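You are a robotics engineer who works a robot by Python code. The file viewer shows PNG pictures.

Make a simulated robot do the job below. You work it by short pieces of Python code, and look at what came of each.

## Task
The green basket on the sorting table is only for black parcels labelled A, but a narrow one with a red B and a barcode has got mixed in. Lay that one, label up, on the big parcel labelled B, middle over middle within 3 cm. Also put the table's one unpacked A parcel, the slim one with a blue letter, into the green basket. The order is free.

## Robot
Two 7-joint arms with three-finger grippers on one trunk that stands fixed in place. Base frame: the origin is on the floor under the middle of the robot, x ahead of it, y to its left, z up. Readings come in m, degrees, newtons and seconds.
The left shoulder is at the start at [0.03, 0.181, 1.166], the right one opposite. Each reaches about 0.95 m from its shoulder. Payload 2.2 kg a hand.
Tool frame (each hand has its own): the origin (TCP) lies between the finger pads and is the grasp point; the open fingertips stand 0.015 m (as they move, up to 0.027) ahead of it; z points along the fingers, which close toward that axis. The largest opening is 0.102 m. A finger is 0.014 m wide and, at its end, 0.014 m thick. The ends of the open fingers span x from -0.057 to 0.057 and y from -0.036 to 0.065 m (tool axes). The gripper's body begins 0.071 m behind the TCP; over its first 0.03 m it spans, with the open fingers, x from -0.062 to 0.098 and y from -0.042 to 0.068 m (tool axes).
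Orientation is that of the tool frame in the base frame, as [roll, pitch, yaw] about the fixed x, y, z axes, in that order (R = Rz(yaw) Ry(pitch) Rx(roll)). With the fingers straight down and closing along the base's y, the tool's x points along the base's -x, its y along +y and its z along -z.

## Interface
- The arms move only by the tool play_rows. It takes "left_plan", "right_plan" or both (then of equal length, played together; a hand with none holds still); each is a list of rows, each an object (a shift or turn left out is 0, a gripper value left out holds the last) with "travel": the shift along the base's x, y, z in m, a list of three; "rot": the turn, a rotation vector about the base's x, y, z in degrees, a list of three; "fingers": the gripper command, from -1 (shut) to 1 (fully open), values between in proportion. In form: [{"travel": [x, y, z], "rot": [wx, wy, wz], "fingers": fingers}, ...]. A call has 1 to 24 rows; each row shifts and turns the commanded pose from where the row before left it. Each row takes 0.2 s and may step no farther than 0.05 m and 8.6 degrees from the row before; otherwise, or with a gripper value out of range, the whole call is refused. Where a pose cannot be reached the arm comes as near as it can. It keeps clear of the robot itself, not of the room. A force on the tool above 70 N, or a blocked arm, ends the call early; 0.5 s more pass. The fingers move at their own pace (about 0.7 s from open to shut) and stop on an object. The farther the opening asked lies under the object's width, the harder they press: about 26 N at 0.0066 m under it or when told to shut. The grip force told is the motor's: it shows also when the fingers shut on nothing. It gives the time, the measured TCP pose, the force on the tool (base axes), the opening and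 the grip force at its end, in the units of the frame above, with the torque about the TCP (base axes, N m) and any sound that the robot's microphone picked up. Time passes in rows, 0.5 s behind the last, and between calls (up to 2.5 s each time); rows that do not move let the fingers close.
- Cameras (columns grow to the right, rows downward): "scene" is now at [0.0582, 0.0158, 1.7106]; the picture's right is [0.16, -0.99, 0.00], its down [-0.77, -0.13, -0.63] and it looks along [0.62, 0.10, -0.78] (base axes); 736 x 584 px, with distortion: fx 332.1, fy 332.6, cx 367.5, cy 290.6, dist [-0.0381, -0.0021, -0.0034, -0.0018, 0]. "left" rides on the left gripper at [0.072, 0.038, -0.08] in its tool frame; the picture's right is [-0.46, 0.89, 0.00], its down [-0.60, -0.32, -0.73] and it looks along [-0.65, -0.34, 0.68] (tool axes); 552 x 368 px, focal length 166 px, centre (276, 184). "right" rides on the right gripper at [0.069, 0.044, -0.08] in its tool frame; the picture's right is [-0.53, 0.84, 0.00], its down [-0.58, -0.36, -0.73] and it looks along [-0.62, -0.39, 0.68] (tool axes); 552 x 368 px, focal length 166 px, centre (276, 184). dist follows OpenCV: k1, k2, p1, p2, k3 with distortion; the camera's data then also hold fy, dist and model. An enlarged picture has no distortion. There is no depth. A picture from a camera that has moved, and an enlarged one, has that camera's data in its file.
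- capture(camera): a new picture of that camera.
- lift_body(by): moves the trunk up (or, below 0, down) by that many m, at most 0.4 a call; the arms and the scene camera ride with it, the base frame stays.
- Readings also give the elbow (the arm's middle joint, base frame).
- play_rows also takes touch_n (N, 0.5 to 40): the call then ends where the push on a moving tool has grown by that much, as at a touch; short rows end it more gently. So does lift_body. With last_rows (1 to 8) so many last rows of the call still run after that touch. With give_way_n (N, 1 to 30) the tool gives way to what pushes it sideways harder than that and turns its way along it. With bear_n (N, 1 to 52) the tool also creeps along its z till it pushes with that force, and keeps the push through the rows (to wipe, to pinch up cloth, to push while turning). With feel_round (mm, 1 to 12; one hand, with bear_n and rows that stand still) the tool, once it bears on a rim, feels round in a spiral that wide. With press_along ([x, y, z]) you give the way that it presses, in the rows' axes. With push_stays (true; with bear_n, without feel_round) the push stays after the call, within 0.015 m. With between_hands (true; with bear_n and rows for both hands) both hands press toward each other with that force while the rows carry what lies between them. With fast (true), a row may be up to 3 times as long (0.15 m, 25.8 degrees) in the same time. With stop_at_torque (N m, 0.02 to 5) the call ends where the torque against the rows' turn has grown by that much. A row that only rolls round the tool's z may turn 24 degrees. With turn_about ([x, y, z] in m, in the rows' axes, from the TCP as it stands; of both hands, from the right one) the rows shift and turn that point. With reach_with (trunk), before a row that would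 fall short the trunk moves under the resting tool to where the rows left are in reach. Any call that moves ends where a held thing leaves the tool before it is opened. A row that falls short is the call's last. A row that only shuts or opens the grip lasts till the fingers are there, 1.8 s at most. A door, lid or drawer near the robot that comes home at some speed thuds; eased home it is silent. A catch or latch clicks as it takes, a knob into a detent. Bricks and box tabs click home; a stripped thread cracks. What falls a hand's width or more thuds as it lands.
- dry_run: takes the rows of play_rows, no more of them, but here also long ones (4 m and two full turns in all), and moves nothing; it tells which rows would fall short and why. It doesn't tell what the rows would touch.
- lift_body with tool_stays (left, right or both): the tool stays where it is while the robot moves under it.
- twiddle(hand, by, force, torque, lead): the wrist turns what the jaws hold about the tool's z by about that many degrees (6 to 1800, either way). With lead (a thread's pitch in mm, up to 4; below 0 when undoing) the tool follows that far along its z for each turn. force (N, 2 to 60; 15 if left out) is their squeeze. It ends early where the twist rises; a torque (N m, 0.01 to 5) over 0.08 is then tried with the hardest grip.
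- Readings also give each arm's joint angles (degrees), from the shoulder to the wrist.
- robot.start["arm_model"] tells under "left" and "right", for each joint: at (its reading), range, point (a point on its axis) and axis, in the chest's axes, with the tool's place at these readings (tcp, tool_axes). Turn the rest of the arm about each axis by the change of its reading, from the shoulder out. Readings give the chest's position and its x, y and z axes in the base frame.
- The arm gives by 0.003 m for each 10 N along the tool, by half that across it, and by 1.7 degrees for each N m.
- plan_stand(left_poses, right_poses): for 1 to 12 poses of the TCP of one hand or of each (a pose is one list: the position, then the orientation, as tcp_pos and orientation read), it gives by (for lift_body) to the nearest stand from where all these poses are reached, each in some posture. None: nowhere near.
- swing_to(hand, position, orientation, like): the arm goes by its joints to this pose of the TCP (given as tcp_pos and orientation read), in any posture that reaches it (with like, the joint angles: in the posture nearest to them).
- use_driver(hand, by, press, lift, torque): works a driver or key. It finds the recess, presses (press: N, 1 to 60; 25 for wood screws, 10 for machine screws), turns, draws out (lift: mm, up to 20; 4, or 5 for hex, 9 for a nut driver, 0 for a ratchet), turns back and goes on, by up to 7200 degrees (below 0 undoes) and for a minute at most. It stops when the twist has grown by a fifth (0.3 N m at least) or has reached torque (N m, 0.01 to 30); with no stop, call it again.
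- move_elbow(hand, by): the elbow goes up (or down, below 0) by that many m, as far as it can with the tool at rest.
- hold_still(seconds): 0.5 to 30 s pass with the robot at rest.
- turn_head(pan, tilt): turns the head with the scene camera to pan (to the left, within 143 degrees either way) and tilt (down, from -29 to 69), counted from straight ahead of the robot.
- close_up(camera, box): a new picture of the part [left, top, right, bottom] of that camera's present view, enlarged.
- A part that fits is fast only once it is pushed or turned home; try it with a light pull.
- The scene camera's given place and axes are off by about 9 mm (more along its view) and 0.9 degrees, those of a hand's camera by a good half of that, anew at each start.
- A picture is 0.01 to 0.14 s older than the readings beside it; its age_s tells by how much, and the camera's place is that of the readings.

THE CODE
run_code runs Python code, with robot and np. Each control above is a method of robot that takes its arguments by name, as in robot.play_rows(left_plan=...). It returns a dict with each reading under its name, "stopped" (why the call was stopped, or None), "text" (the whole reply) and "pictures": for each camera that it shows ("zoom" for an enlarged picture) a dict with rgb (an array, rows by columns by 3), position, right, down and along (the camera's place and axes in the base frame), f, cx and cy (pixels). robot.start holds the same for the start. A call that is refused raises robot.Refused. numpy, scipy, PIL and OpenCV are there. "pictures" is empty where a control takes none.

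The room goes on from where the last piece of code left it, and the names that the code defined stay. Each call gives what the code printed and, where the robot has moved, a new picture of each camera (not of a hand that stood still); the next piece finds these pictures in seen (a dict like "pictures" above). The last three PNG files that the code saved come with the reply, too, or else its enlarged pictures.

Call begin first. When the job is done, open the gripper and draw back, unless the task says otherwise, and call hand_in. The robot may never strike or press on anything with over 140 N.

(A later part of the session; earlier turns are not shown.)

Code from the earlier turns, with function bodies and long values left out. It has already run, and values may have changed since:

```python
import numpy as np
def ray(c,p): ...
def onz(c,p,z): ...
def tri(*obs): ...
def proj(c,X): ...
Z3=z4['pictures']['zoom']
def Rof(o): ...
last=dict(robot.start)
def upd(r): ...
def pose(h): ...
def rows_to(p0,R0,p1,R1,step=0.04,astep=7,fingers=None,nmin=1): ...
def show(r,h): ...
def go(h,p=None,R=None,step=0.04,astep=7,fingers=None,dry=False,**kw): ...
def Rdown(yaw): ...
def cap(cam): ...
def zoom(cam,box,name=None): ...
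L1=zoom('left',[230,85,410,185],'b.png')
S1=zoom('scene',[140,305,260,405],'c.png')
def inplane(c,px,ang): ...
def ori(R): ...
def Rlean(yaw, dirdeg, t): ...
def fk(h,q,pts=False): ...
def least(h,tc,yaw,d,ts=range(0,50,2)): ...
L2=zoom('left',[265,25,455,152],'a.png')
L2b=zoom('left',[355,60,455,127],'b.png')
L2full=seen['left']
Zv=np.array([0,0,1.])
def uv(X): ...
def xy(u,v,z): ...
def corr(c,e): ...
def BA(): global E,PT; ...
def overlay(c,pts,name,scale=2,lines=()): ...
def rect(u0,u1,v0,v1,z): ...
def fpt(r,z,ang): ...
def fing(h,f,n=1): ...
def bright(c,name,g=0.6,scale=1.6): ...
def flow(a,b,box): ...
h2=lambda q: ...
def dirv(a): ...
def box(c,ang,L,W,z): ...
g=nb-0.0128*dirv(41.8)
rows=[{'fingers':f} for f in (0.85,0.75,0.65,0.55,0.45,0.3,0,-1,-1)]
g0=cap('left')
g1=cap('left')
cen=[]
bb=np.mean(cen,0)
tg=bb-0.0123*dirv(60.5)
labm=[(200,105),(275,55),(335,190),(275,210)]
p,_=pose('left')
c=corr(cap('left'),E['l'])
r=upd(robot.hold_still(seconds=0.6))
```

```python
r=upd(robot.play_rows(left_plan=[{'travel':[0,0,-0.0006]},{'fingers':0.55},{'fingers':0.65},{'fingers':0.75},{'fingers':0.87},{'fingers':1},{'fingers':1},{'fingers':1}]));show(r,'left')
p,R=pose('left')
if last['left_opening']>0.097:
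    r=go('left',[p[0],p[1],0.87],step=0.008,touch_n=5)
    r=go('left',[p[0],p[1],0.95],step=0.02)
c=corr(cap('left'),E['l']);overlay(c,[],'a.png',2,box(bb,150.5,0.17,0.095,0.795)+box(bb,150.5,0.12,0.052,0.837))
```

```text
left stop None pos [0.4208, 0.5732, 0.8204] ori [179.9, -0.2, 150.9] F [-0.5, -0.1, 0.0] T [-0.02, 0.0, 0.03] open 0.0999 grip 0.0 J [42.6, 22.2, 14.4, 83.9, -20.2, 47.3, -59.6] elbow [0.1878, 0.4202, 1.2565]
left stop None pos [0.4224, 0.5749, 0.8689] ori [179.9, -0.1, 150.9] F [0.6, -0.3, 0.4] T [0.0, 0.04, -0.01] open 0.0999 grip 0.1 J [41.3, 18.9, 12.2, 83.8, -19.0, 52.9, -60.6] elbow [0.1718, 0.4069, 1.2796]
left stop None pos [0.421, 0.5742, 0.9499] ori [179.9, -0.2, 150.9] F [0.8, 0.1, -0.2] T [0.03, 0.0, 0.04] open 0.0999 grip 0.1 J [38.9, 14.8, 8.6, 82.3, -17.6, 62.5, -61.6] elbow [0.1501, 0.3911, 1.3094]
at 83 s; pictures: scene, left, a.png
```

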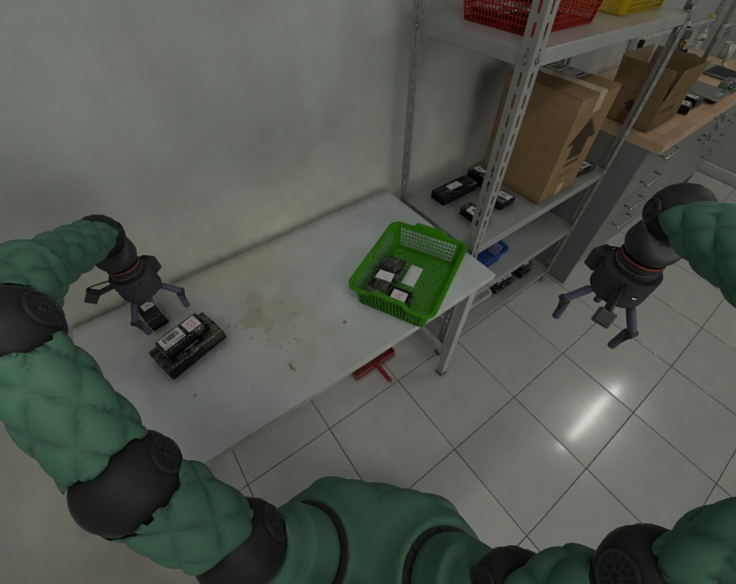

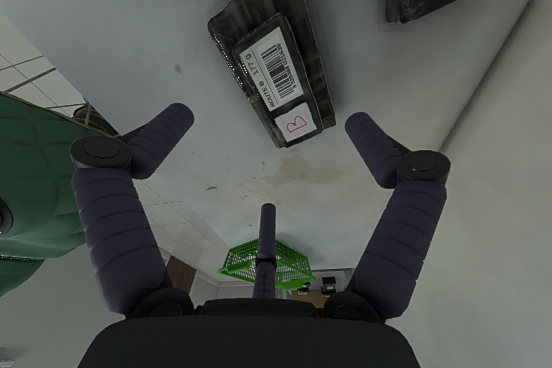

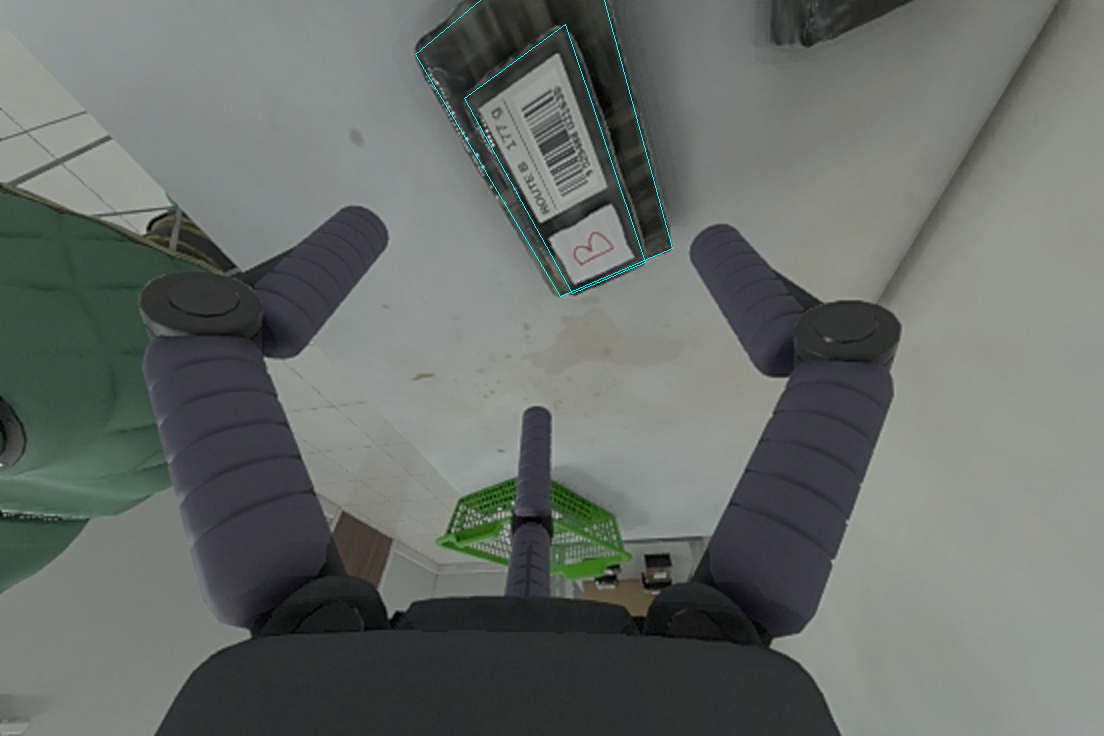

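```python
for c,ps in [(corr(L2b,E['l']),[(170,108),(498,152),(392,299),(100,266)]),(corr(Z3,E['l']),[(385,15),(528,42),(452,131),(320,108)]),(corr(S1,E['s']),[(200,252),(117,137),(191,89),(283,196)])]:
    P=np.array([onz(c,p,0.795) for p in ps]);d=P[1]-P[0]+P[2]-P[3]
    print(P.mean(0),np.degrees(np.arctan2(d[1],d[0])),np.linalg.norm(d)/2,np.linalg.norm(P[0]-P[3]),np.linalg.norm(P[1]-P[2]))
c=corr(L2full,E['l']);W=[onz(c,p,0.75) for p in [(540,0),(420,128),(300,243)]];print(W,[w[0]+w[1] for w in W])
r=go('left',[0.44,0.66,0.93],Rlean(56,56,8),step=0.02,astep=6)
La2=cap('left');pc=proj(La2,[0.513,0.755,0.79]);print(pc)
Az=zoom('left',[pc[0]-75,pc[1]-50,pc[0]+75,pc[1]+50]);bright(Az,'a.png',0.7,2)
```

```text
[0.5132 0.7601 0.795 ] 55.730273083507754 0.11185228732539278 0.048281133710430704 0.047809476848397106
[0.5122 0.7591 0.795 ] 55.754747641691104 0.10928034587289495 0.046844516677276044 0.04768223576352408
[0.5126 0.7579 0.795 ] 55.95613131035009 0.10896432122598554 0.04914850947374534 0.04520027935160761
[array([0.4767, 0.9515, 0.75  ]), array([0.6356, 0.8125, 0.75  ]), array([1.1091, 0.3145, 0.75  ])] [np.float64(1.4282514436141467), np.float64(1.448128057686877), np.float64(1.4235420107288461)]
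left stop None pos [0.4411, 0.6597, 0.9296] ori [179.9, 8.3, -124.0] F [-0.2, -0.9, -0.2] T [0.01, 0.01, 0.0] open 0.0999 grip 0.1 J [44.0, 21.3, 9.4, 71.6, -18.7, 56.5, 18.6] elbow [0.1703, 0.4173, 1.2743]
[298.9932 152.2454]
at 86 s; pictures: scene, left, a.png
```

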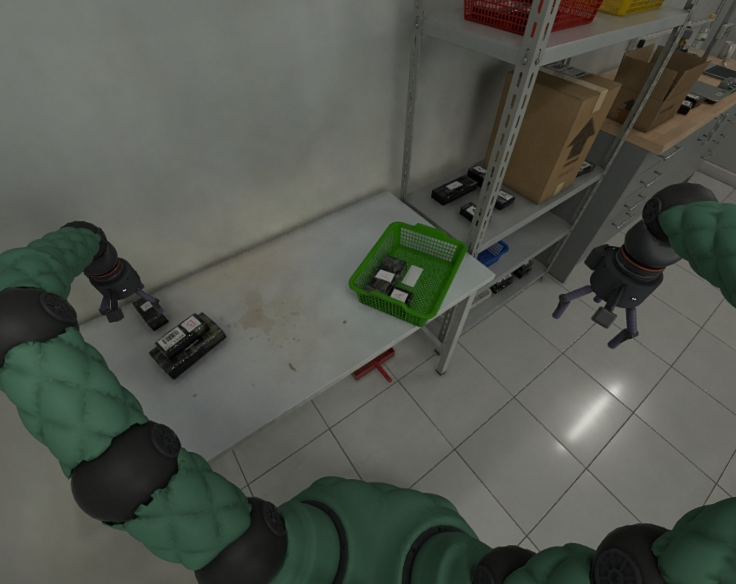

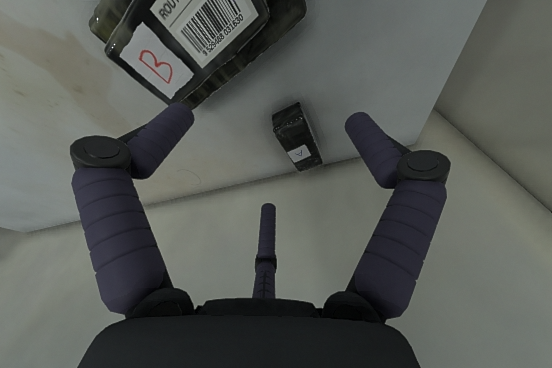

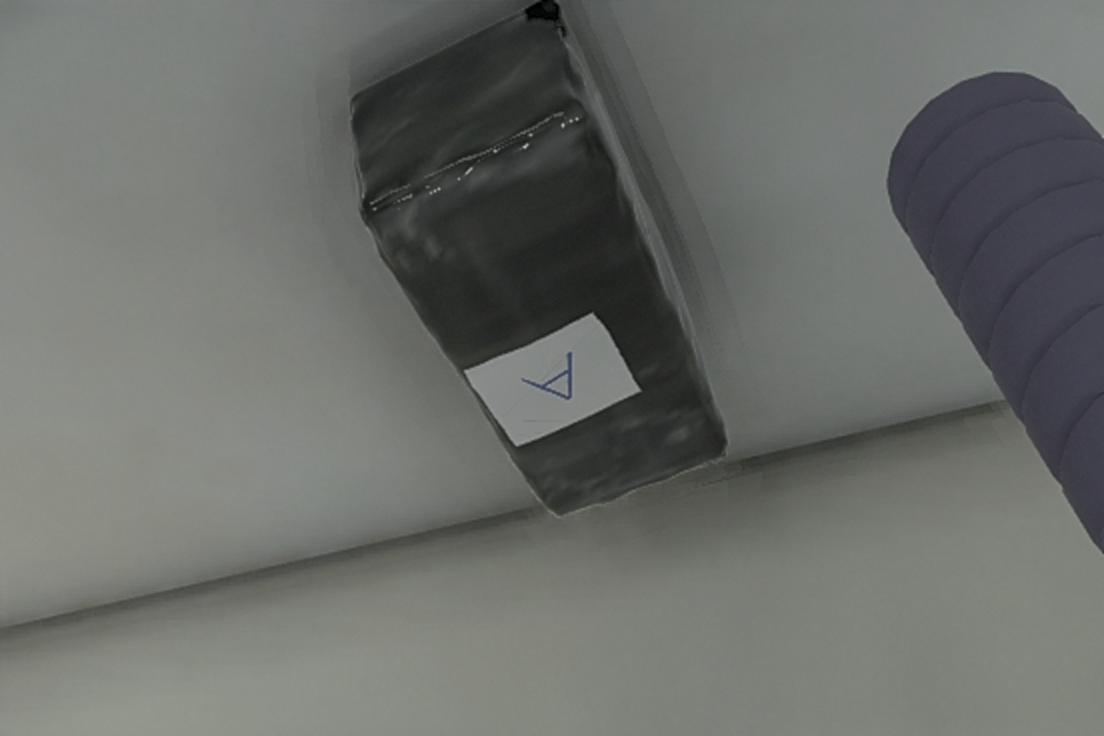

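```python
cA=corr(Az,E['l'])
P=np.array([onz(cA,h2(q),0.795) for q in [(585,118),(727,452),(556,516),(364,215)]]);d=P[1]-P[0]+P[2]-P[3]
print(P.mean(0),np.degrees(np.arctan2(d[1],d[0])),np.linalg.norm(d)/2,np.linalg.norm(P[0]-P[3]),np.linalg.norm(P[1]-P[2]))
sa=(np.array([0.5127,0.759,0])+np.r_[P.mean(0)[:2],0])/2
RA=Rlean(55.8,55.8,11.5)
ga=sa-0.012*dirv(145.8)-0.002*dirv(55.8)
r=go('left',ga+Zv*0.91,RA,step=0.015)
r=go('left',ga+Zv*0.84,RA,step=0.008,touch_n=5)
c=corr(cap('left'),E['l']);p,R=pose('left');print(p-ga)
tips=[fpt(0.057,0.0095,a) for a in (90,210,330)]
overlay(c,[np.r_[t[:2],0.795] for t in tips],'a.png',2,box(sa,55.8,0.11,0.048,0.795))
```

```text
[0.5104 0.7598 0.795 ] 55.92087027456168 0.10969783013816846 0.04666654796371146 0.04702619998981382
left stop None pos [0.5187, 0.7506, 0.9103] ori [-179.9, 11.3, -124.5] F [0.2, 0.5, 0.0] T [-0.05, -0.03, -0.01] open 0.0999 grip 0.1 J [44.9, 51.2, -3.0, 35.6, -16.2, 70.6, 11.3] elbow [0.2486, 0.4587, 1.1526]
left stop None pos [0.5208, 0.7496, 0.8396] ori [179.8, 11.5, -124.1] F [-0.6, 0.0, 0.8] T [-0.01, 0.0, 0.0] open 0.0999 grip 0.1 J [46.1, 53.1, 0.6, 37.8, -17.2, 62.8, 13.1] elbow [0.2548, 0.4672, 1.1224]
[ 0.0005 -0.0014  0.8396]
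at 92 s; pictures: scene, left, a.png
```

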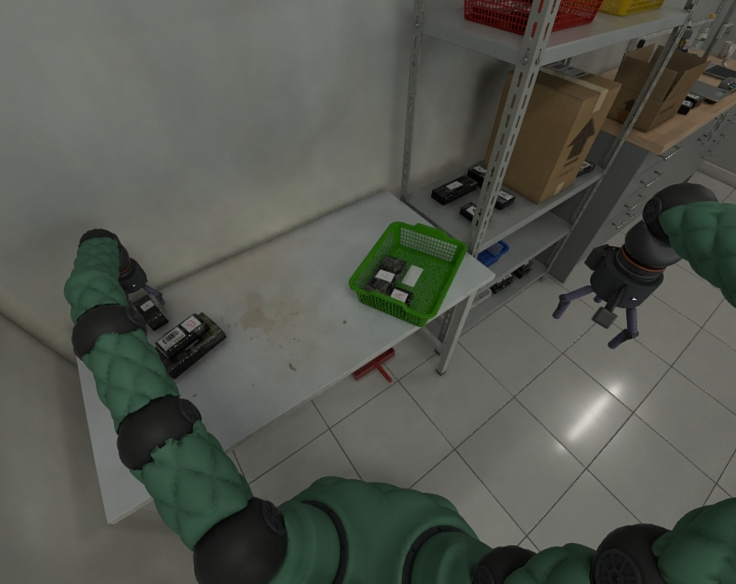

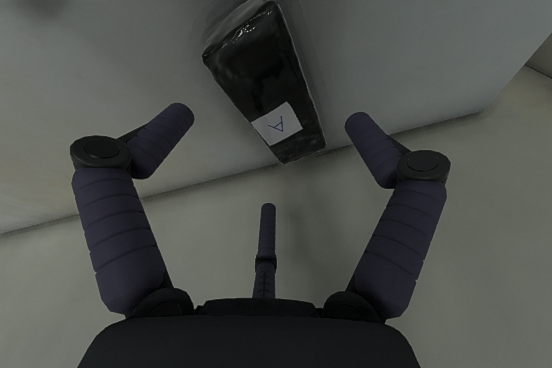

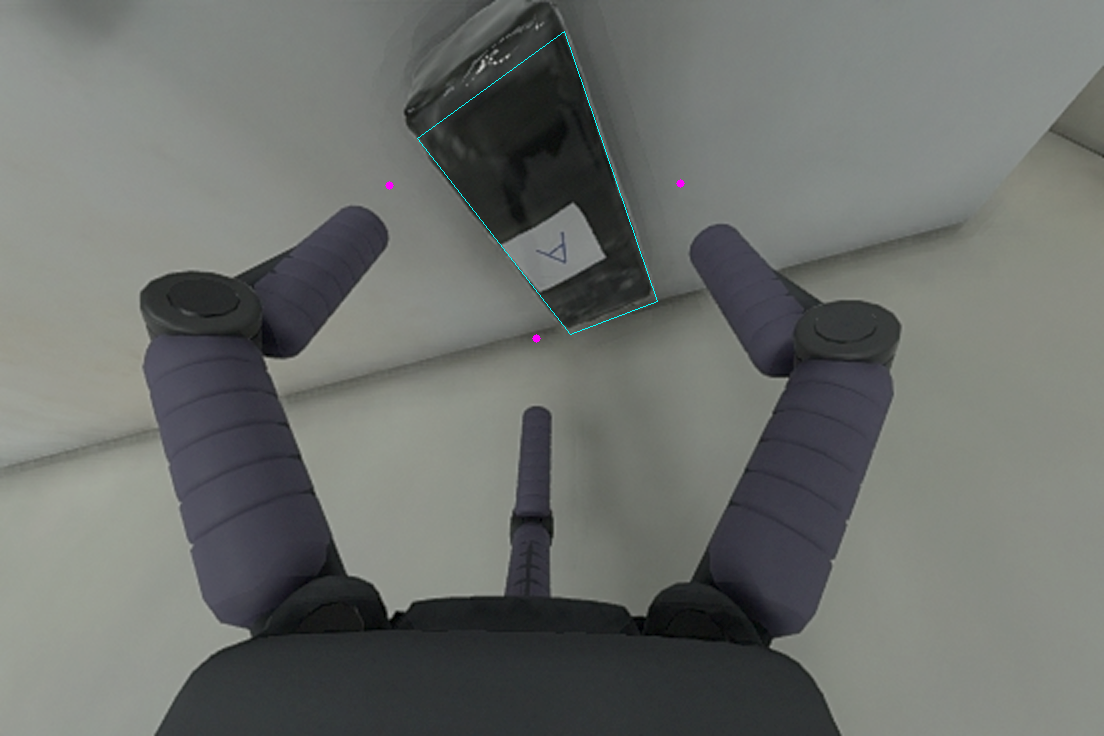

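```python
ga=ga-0.0015*dirv(55.8)
r=go('left',ga+Zv*0.7835,RA,step=0.005,touch_n=4)
print(pose('left')[0]-ga)
if not r['stopped']:
    rows=[{'fingers':f} for f in (0.85,0.7,0.6,0.5,0.42,0.34,0.25,0,-1,-1)]
    r=upd(robot.play_rows(left_plan=rows));show(r,'left')
gpA,gRA=pose('left');g0=cap('left');bright(g0,'a.png',0.7,2)
```

```text
left stop None pos [0.5219, 0.7518, 0.7841] ori [179.8, 11.5, -124.1] F [0.1, -0.6, -0.8] T [-0.03, -0.02, 0.0] open 0.0999 grip 0.1 J [47.3, 56.2, 2.5, 37.6, -17.4, 57.9, 13.4] elbow [0.2553, 0.4726, 1.0981]
[0.0024 0.002  0.7841]
left stop None pos [0.5219, 0.7513, 0.7843] ori [180.0, 11.4, -124.0] F [-1.1, 0.6, 1.0] T [0.02, 0.06, 0.0] open 0.0718 grip 23.6 J [47.4, 56.1, 2.5, 37.7, -17.1, 57.8, 13.3] elbow [0.2553, 0.4726, 1.0981]
at 97 s; pictures: scene, left, a.png
```

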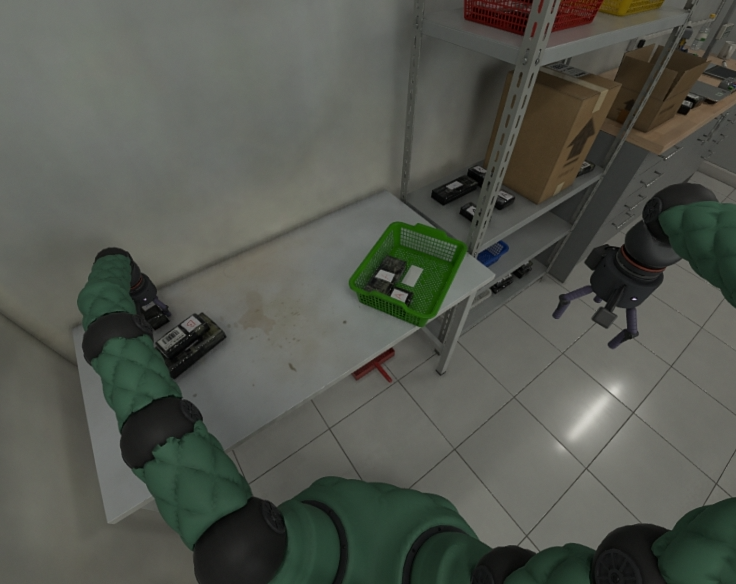

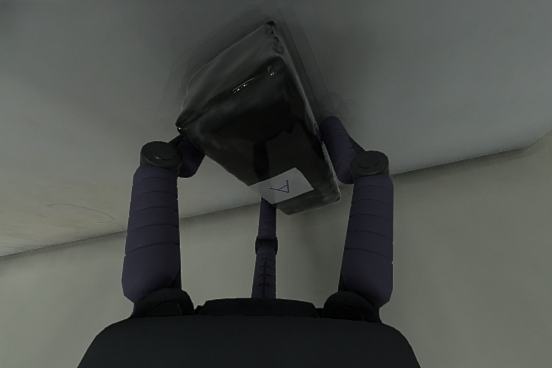

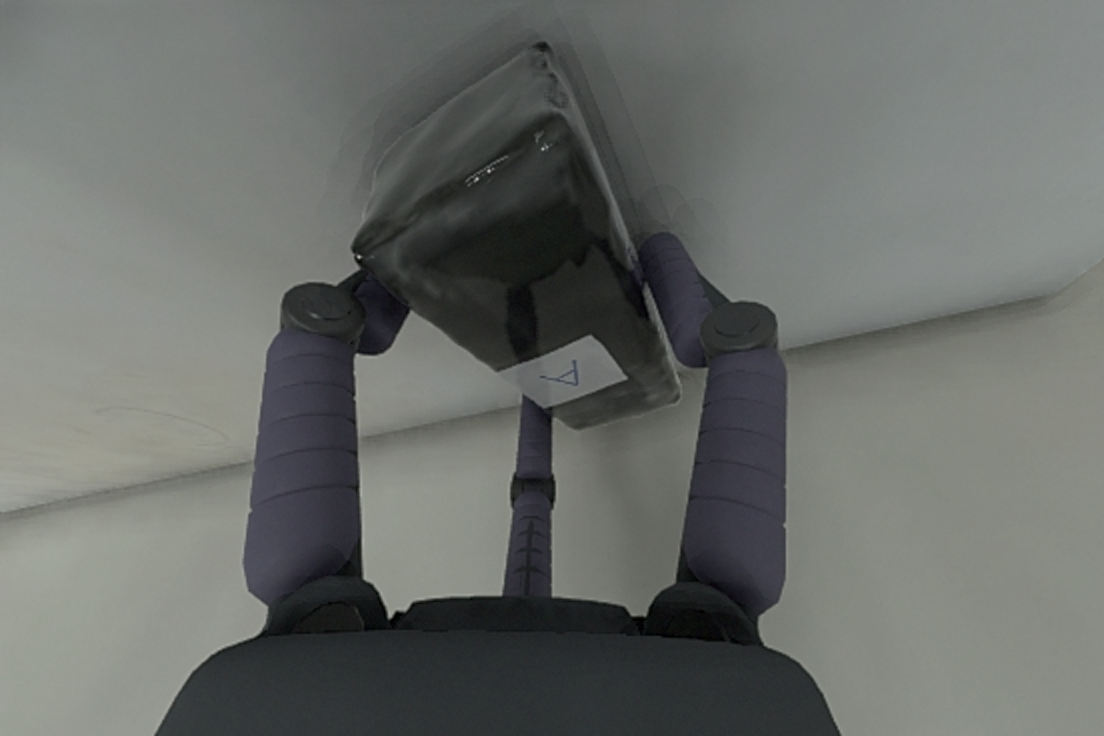

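```python
labA=[(245,183),(298,163),(318,192),(274,208)]
def ok(r):
    f=flow(g0,cap('left'),labA);print('slip',f)
    return (not r['stopped']) and np.linalg.norm(f[0])<1.5 and abs(last['left_opening']-0.0718)<0.002
r=upd(robot.play_rows(left_plan=[{'travel':[0,0,0.004]}]*5+[{}]*4));show(r,'left')
if ok(r):
    r=go('left',[0.518,0.745,0.895],RA,step=0.008)
    if ok(r):
        r=go('left',[0.60,0.52,0.895],Rlean(33,33,11.5),step=0.012,astep=2)
        if ok(r):
            r=go('left',[0.66,0.29,0.905],Rlean(8,8,11.5),step=0.012,astep=2)
            print(ok(r))
```

```text
left stop None pos [0.5211, 0.7506, 0.8032] ori [-179.9, 11.4, -124.0] F [-0.2, 0.5, -1.2] T [-0.01, 0.01, 0.0] open 0.0718 grip 23.6 J [47.0, 54.6, 2.1, 38.1, -16.9, 59.3, 13.1] elbow [0.2561, 0.4687, 1.1095]
slip (array([0.0198, 0.006 ], dtype=float32), np.float32(0.58211774))
left stop None pos [0.5168, 0.7425, 0.8956] ori [-179.9, 11.6, -124.5] F [0.0, -1.1, -1.0] T [-0.06, 0.01, -0.01] open 0.0718 grip 23.8 J [45.0, 47.6, 0.4, 40.4, -16.7, 66.1, 12.6] elbow [0.2416, 0.4611, 1.1619]
slip (array([ 0.0063, -0.0516], dtype=float32), np.float32(0.32960543))
left stop None pos [0.601, 0.5218, 0.8946] ori [179.5, 11.4, -146.6] F [0.3, -0.2, -0.9] T [0.0, -0.02, -0.02] open 0.0718 grip 23.3 J [26.2, 30.7, 12.9, 64.7, -24.0, 53.0, 16.9] elbow [0.2551, 0.3806, 1.2379]
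slip (array([0.008 , 0.0078], dtype=float32), np.float32(0.3803999))
left stop None pos [0.6625, 0.2897, 0.9043] ori [-179.4, 11.3, -172.0] F [-0.6, -1.0, -0.9] T [0.01, 0.01, 0.01] open 0.0718 grip 23.6 J [6.0, 31.0, 16.8, 68.9, -24.8, 51.6, 13.4] elbow [0.2905, 0.2924, 1.2578]
slip (array([0.003 , 0.1125], dtype=float32), np.float32(49.437157))
True
at 112 s; pictures: scene, left
```

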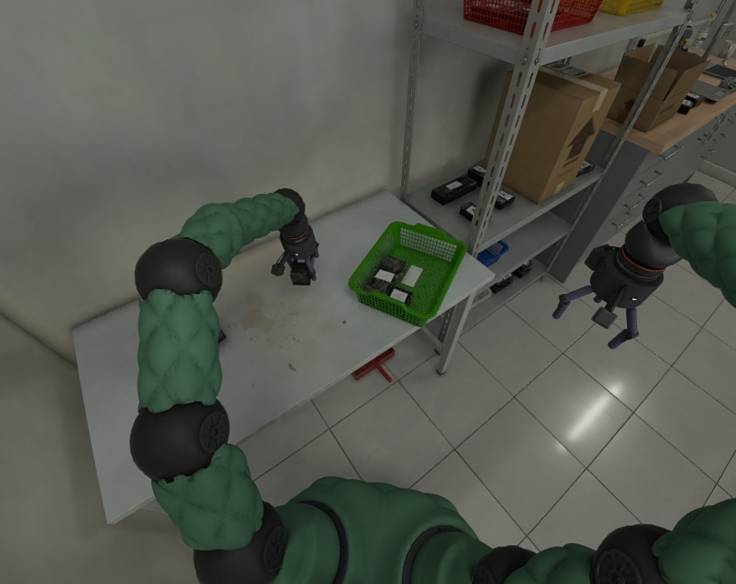

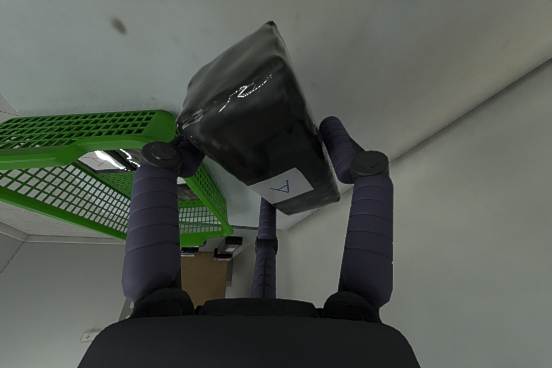

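```python
RP=Rlean(-18.4,-18.4,11.6)
r=go('left',xy(0.715,0.24,0.912),Rlean(-15,-15,11.6),step=0.012,astep=2)
if ok(r):
    r=go('left',xy(0.733,0.187,0.885),RP,step=0.008,astep=2);print(ok(r),uv(pose('left')[0]))
bright(zoom('scene',[360,205,480,325]),'b.png',0.75,1.3)
c=corr(cap('left'),E['l']);overlay(c,[],'a.png',2,rect(0.678,0.788,0.173,0.223,0.759))
```

```text
left stop None pos [0.7533, 0.0016, 0.9156] ori [179.8, 11.8, 164.6] F [1.3, 0.3, -1.2] T [-0.06, 0.01, 0.0] open 0.0718 grip 23.6 J [-16.3, 65.2, 4.1, 36.3, -20.9, 68.8, 5.7] elbow [0.3732, 0.125, 1.1619]
slip (array([ 0.0081, -0.0111], dtype=float32), np.float32(5.0613256))
left stop None pos [0.7543, -0.0533, 0.8837] ori [-180.0, 11.5, 162.1] F [0.3, -0.7, -1.4] T [-0.02, 0.01, -0.01] open 0.0718 grip 23.4 J [-19.2, 75.3, 0.8, 28.5, -20.0, 71.0, 5.2] elbow [0.383, 0.0849, 1.1184]
slip (array([0.0164, 0.1133], dtype=float32), np.float32(7.648946))
True [0.7326 0.1875 0.8837]
at 121 s; pictures: scene, left, b.png, a.png
```

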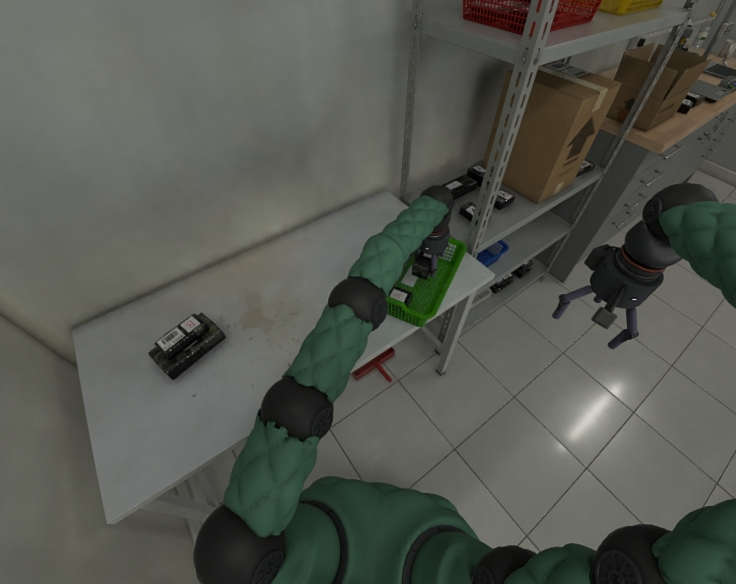

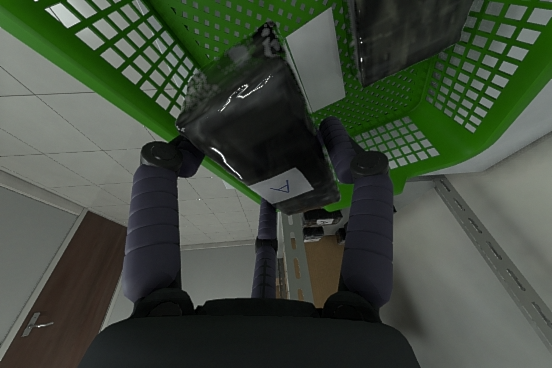

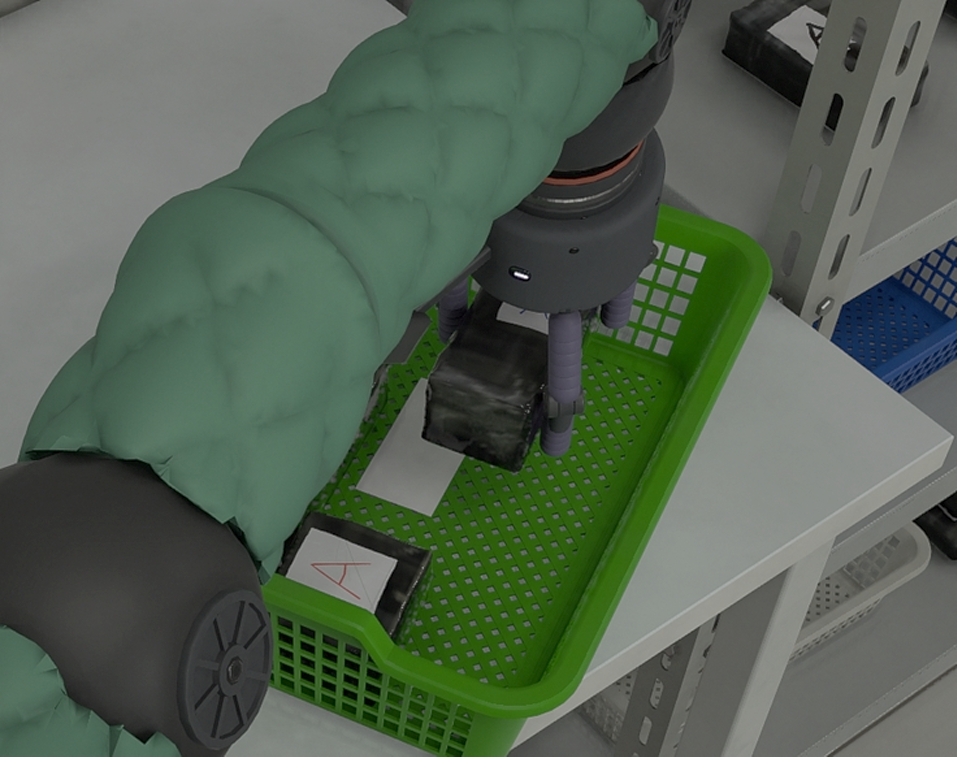

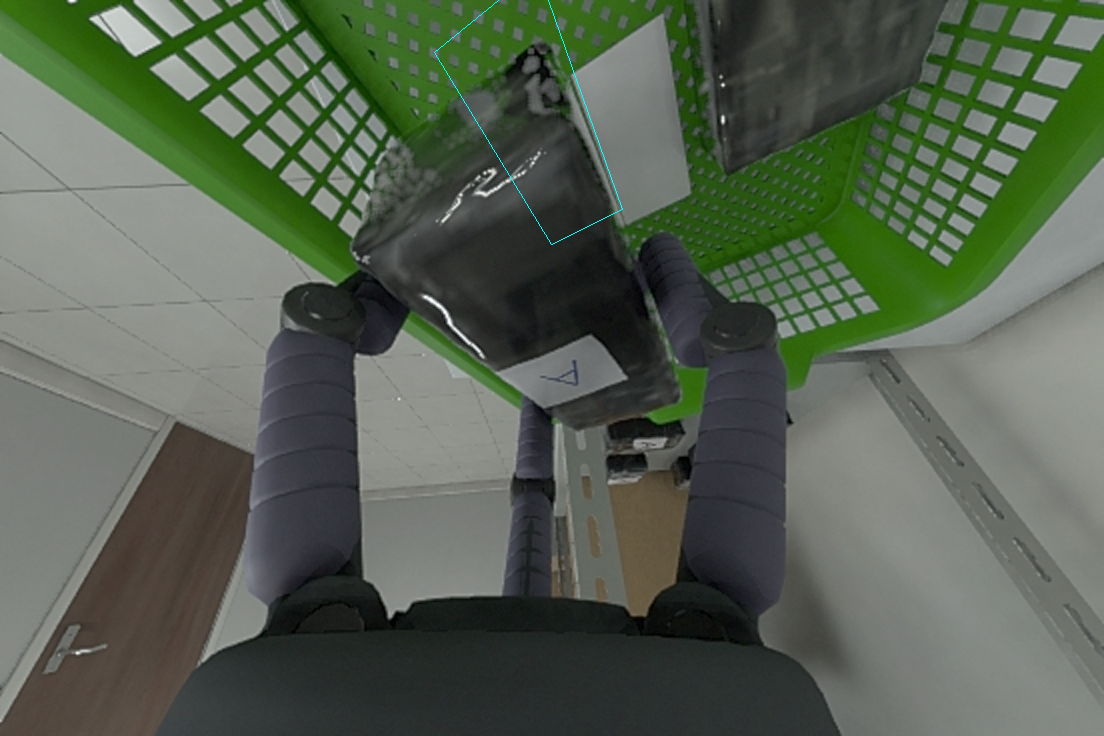

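```python
r=go('left',xy(0.735,0.187,0.803),RP,step=0.005,touch_n=4);print(uv(pose('left')[0]))
if not r['stopped']:
    r=go('left',xy(0.735,0.187,0.780),RP,step=0.0015,touch_n=3);print(uv(pose('left')[0]))
r=upd(robot.hold_still(seconds=0.6));show(r,'left')
bright(zoom('scene',[370,230,470,325]),'b.png',0.75,1.3)
```

```text
left stop None pos [0.7551, -0.0559, 0.803] ori [179.8, 11.9, 161.5] F [0.4, -0.3, -1.5] T [0.01, 0.03, 0.02] open 0.0718 grip 23.7 J [-17.2, 78.3, 4.3, 29.5, -21.2, 62.9, 5.6] elbow [0.3863, 0.087, 1.0844]
[0.7341 0.1853 0.803 ]
left stop stopped in row 14 (left hand): the force on the tool changed by as much as was asked; the commanded pose now lies on the row's line, as far along as the tool got pos [0.757, -0.0558, 0.7868] ori [-180.0, 11.5, 161.6] F [0.7, 0.0, 1.1] T [-0.04, -0.09, 0.04] open 0.0718 grip 23.5 J [-16.7, 80.9, 3.4, 27.8, -21.0, 63.0, 5.1] elbow [0.3895, 0.084, 1.0694]
[0.7359 0.186  0.7868]
left stop None pos [0.7569, -0.0559, 0.7868] ori [-180.0, 11.5, 161.6] F [-0.2, 0.5, -0.3] T [0.0, -0.11, 0.0] open 0.0718 grip 22.9 J [-16.7, 80.9, 3.4, 27.8, -21.0, 63.1, 5.1] elbow [0.3895, 0.084, 1.0694]
at 129 s; pictures: scene, left, b.png
```

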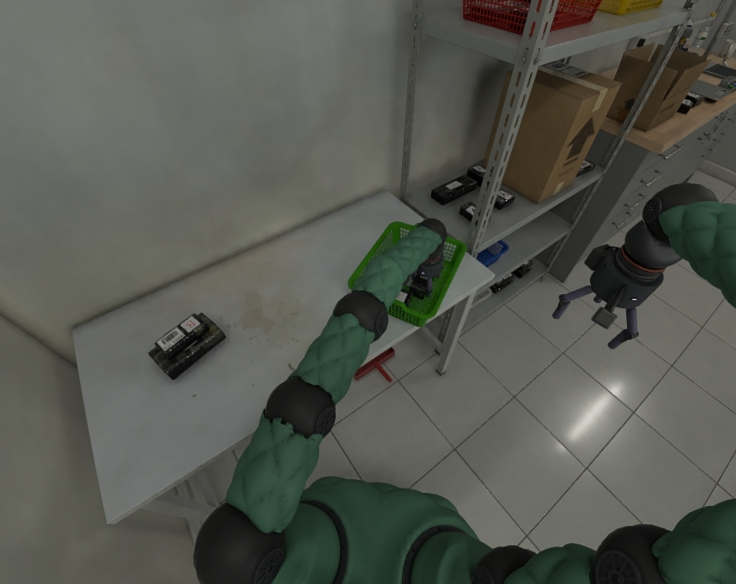

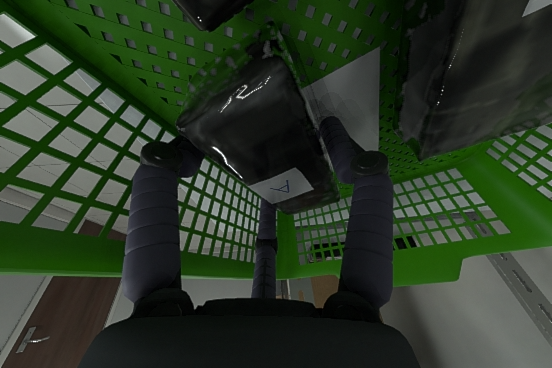

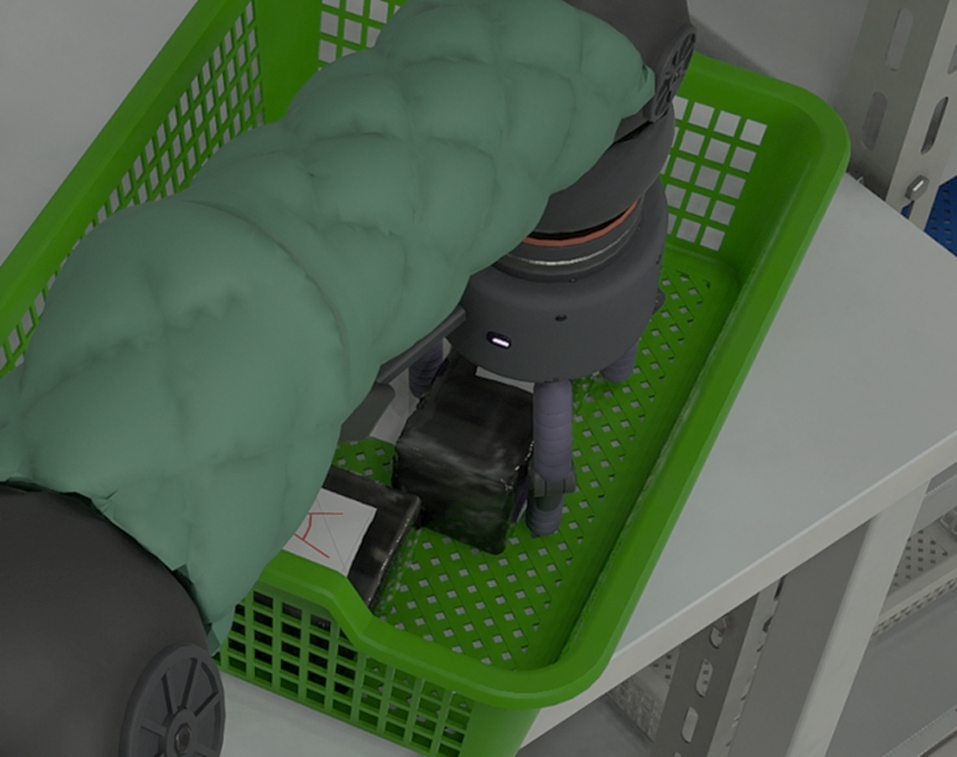

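```python
r=upd(robot.play_rows(left_plan=[{'travel':[0,0,-0.0005]},{'fingers':0.35},{'fingers':0.45},{'fingers':0.55},{'fingers':0.68},{'fingers':0.8},{'fingers':0.8},{'fingers':0.8}]));show(r,'left')
if last['left_opening']>0.086:
    r=go('left',xy(0.733,0.187,0.85),RP,step=0.006,touch_n=4)
    if not r['stopped']:
        r=go('left',xy(0.715,0.20,0.93),RP,step=0.012)
        Lf=cap('left');bright(Lf,'a.png',0.75,2)
        r=go('left',[0.48,0.27,1.04],Rdown(0),step=0.03,fingers=1)
        Sf=zoom('scene',[340,215,480,330]);bright(Sf,'b.png',0.8,1.3)
```

```text
left stop None pos [0.7552, -0.0537, 0.7863] ori [-179.7, 11.5, 161.6] F [0.0, 0.5, -1.2] T [0.0, -0.01, -0.02] open 0.0902 grip 0.0 J [-16.5, 80.6, 3.6, 28.1, -20.6, 62.8, 4.9] elbow [0.3888, 0.0834, 1.0729]
left stop None pos [0.7558, -0.0544, 0.8505] ori [-180.0, 11.8, 161.7] F [-0.6, -0.2, -0.3] T [-0.01, -0.01, -0.02] open 0.0902 grip 0.1 J [-18.3, 76.1, 2.3, 29.4, -20.3, 67.3, 5.0] elbow [0.3856, 0.0856, 1.1083]
left stop None pos [0.7411, -0.0366, 0.9303] ori [179.7, 11.3, 161.5] F [-0.2, -0.2, 0.1] T [-0.01, 0.0, -0.03] open 0.0902 grip 0.1 J [-19.5, 66.7, 2.8, 34.7, -20.1, 71.7, 4.8] elbow [0.3728, 0.1049, 1.1659]
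left stop None pos [0.4805, 0.2696, 1.0394] ori [-179.6, 0.3, 179.8] F [0.7, 1.0, 0.1] T [-0.01, -0.01, 0.03] open 0.1001 grip 0.0 J [0.2, 3.1, 17.0, 90.9, -21.0, 69.9, 6.9] elbow [0.1399, 0.3007, 1.3535]
at 140 s; pictures: scene, left, a.png, b.png
```

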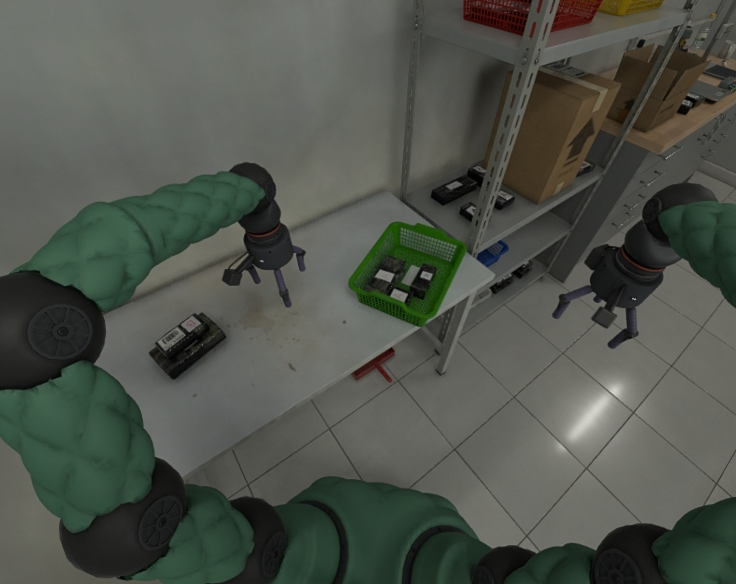

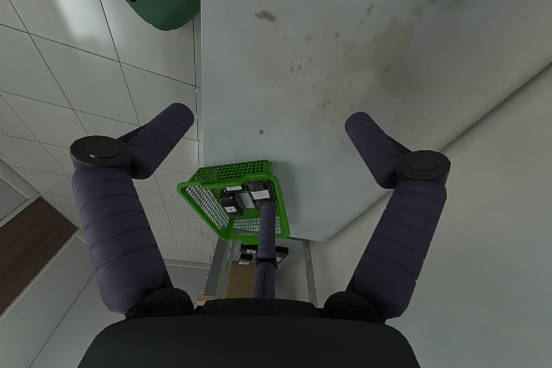

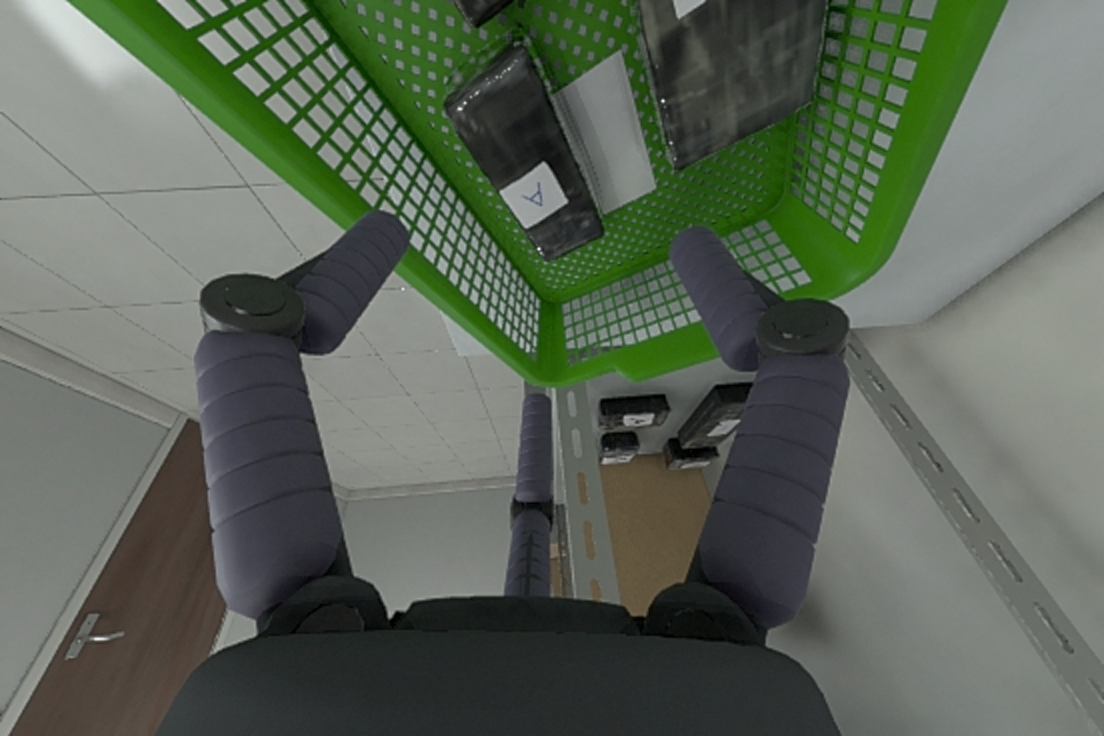

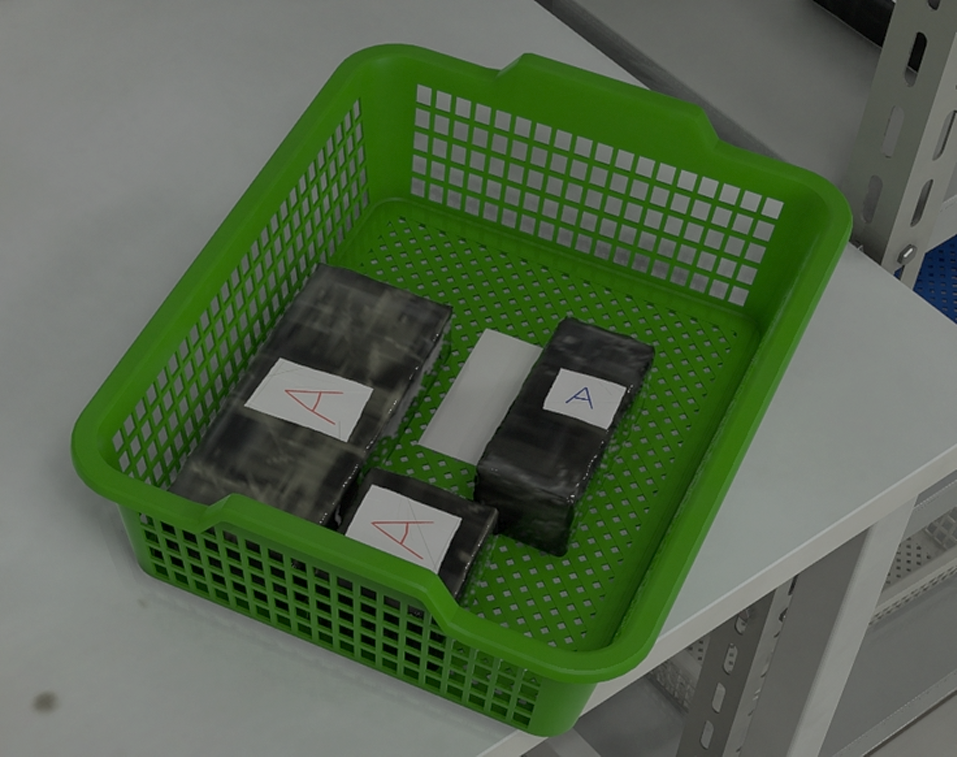

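```python
Sg=zoom('scene',[135,300,245,390]);cg=corr(Sg,E['s'])
overlay(cg,[],'a.png',1.5,box(bb,150.5,0.172,0.095,0.795)+box(bb,150.5,0.12,0.052,0.836))
```

```text
at 140 s; pictures: a.png
```

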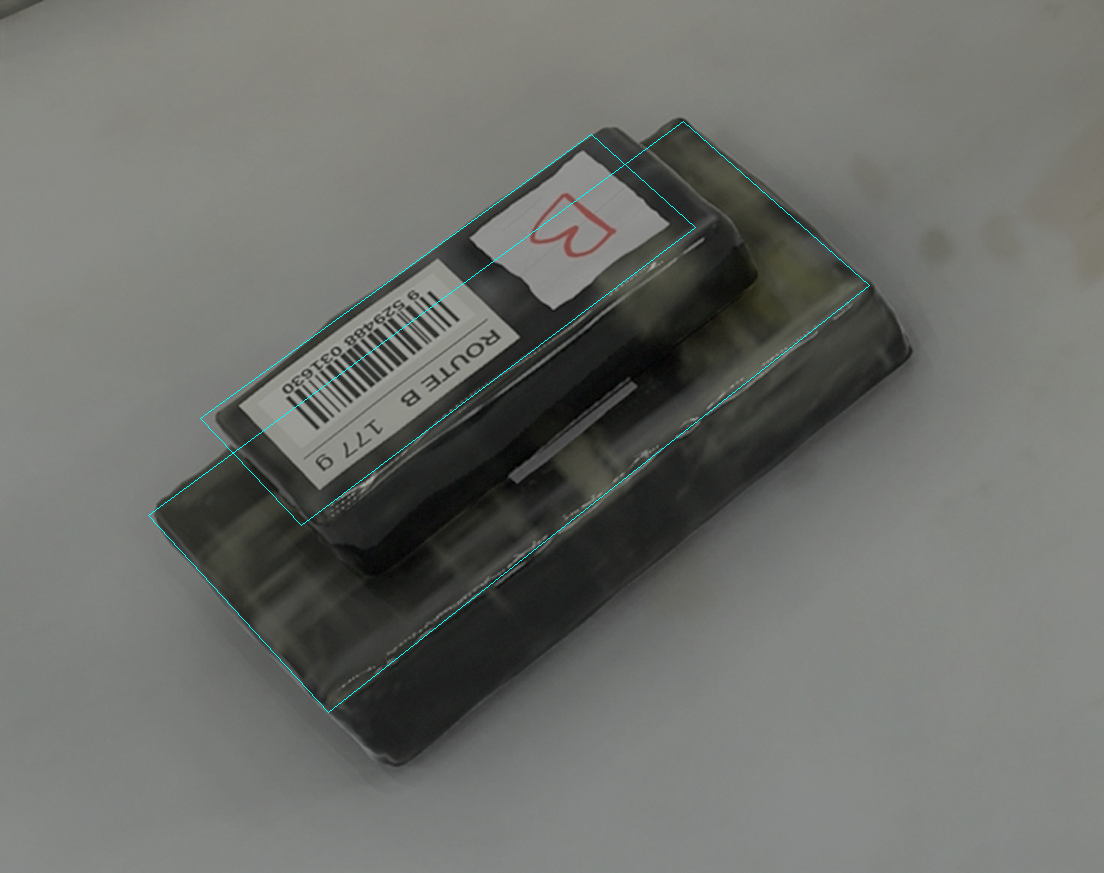

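Request:
hand_in()

```text
Handed in.
```

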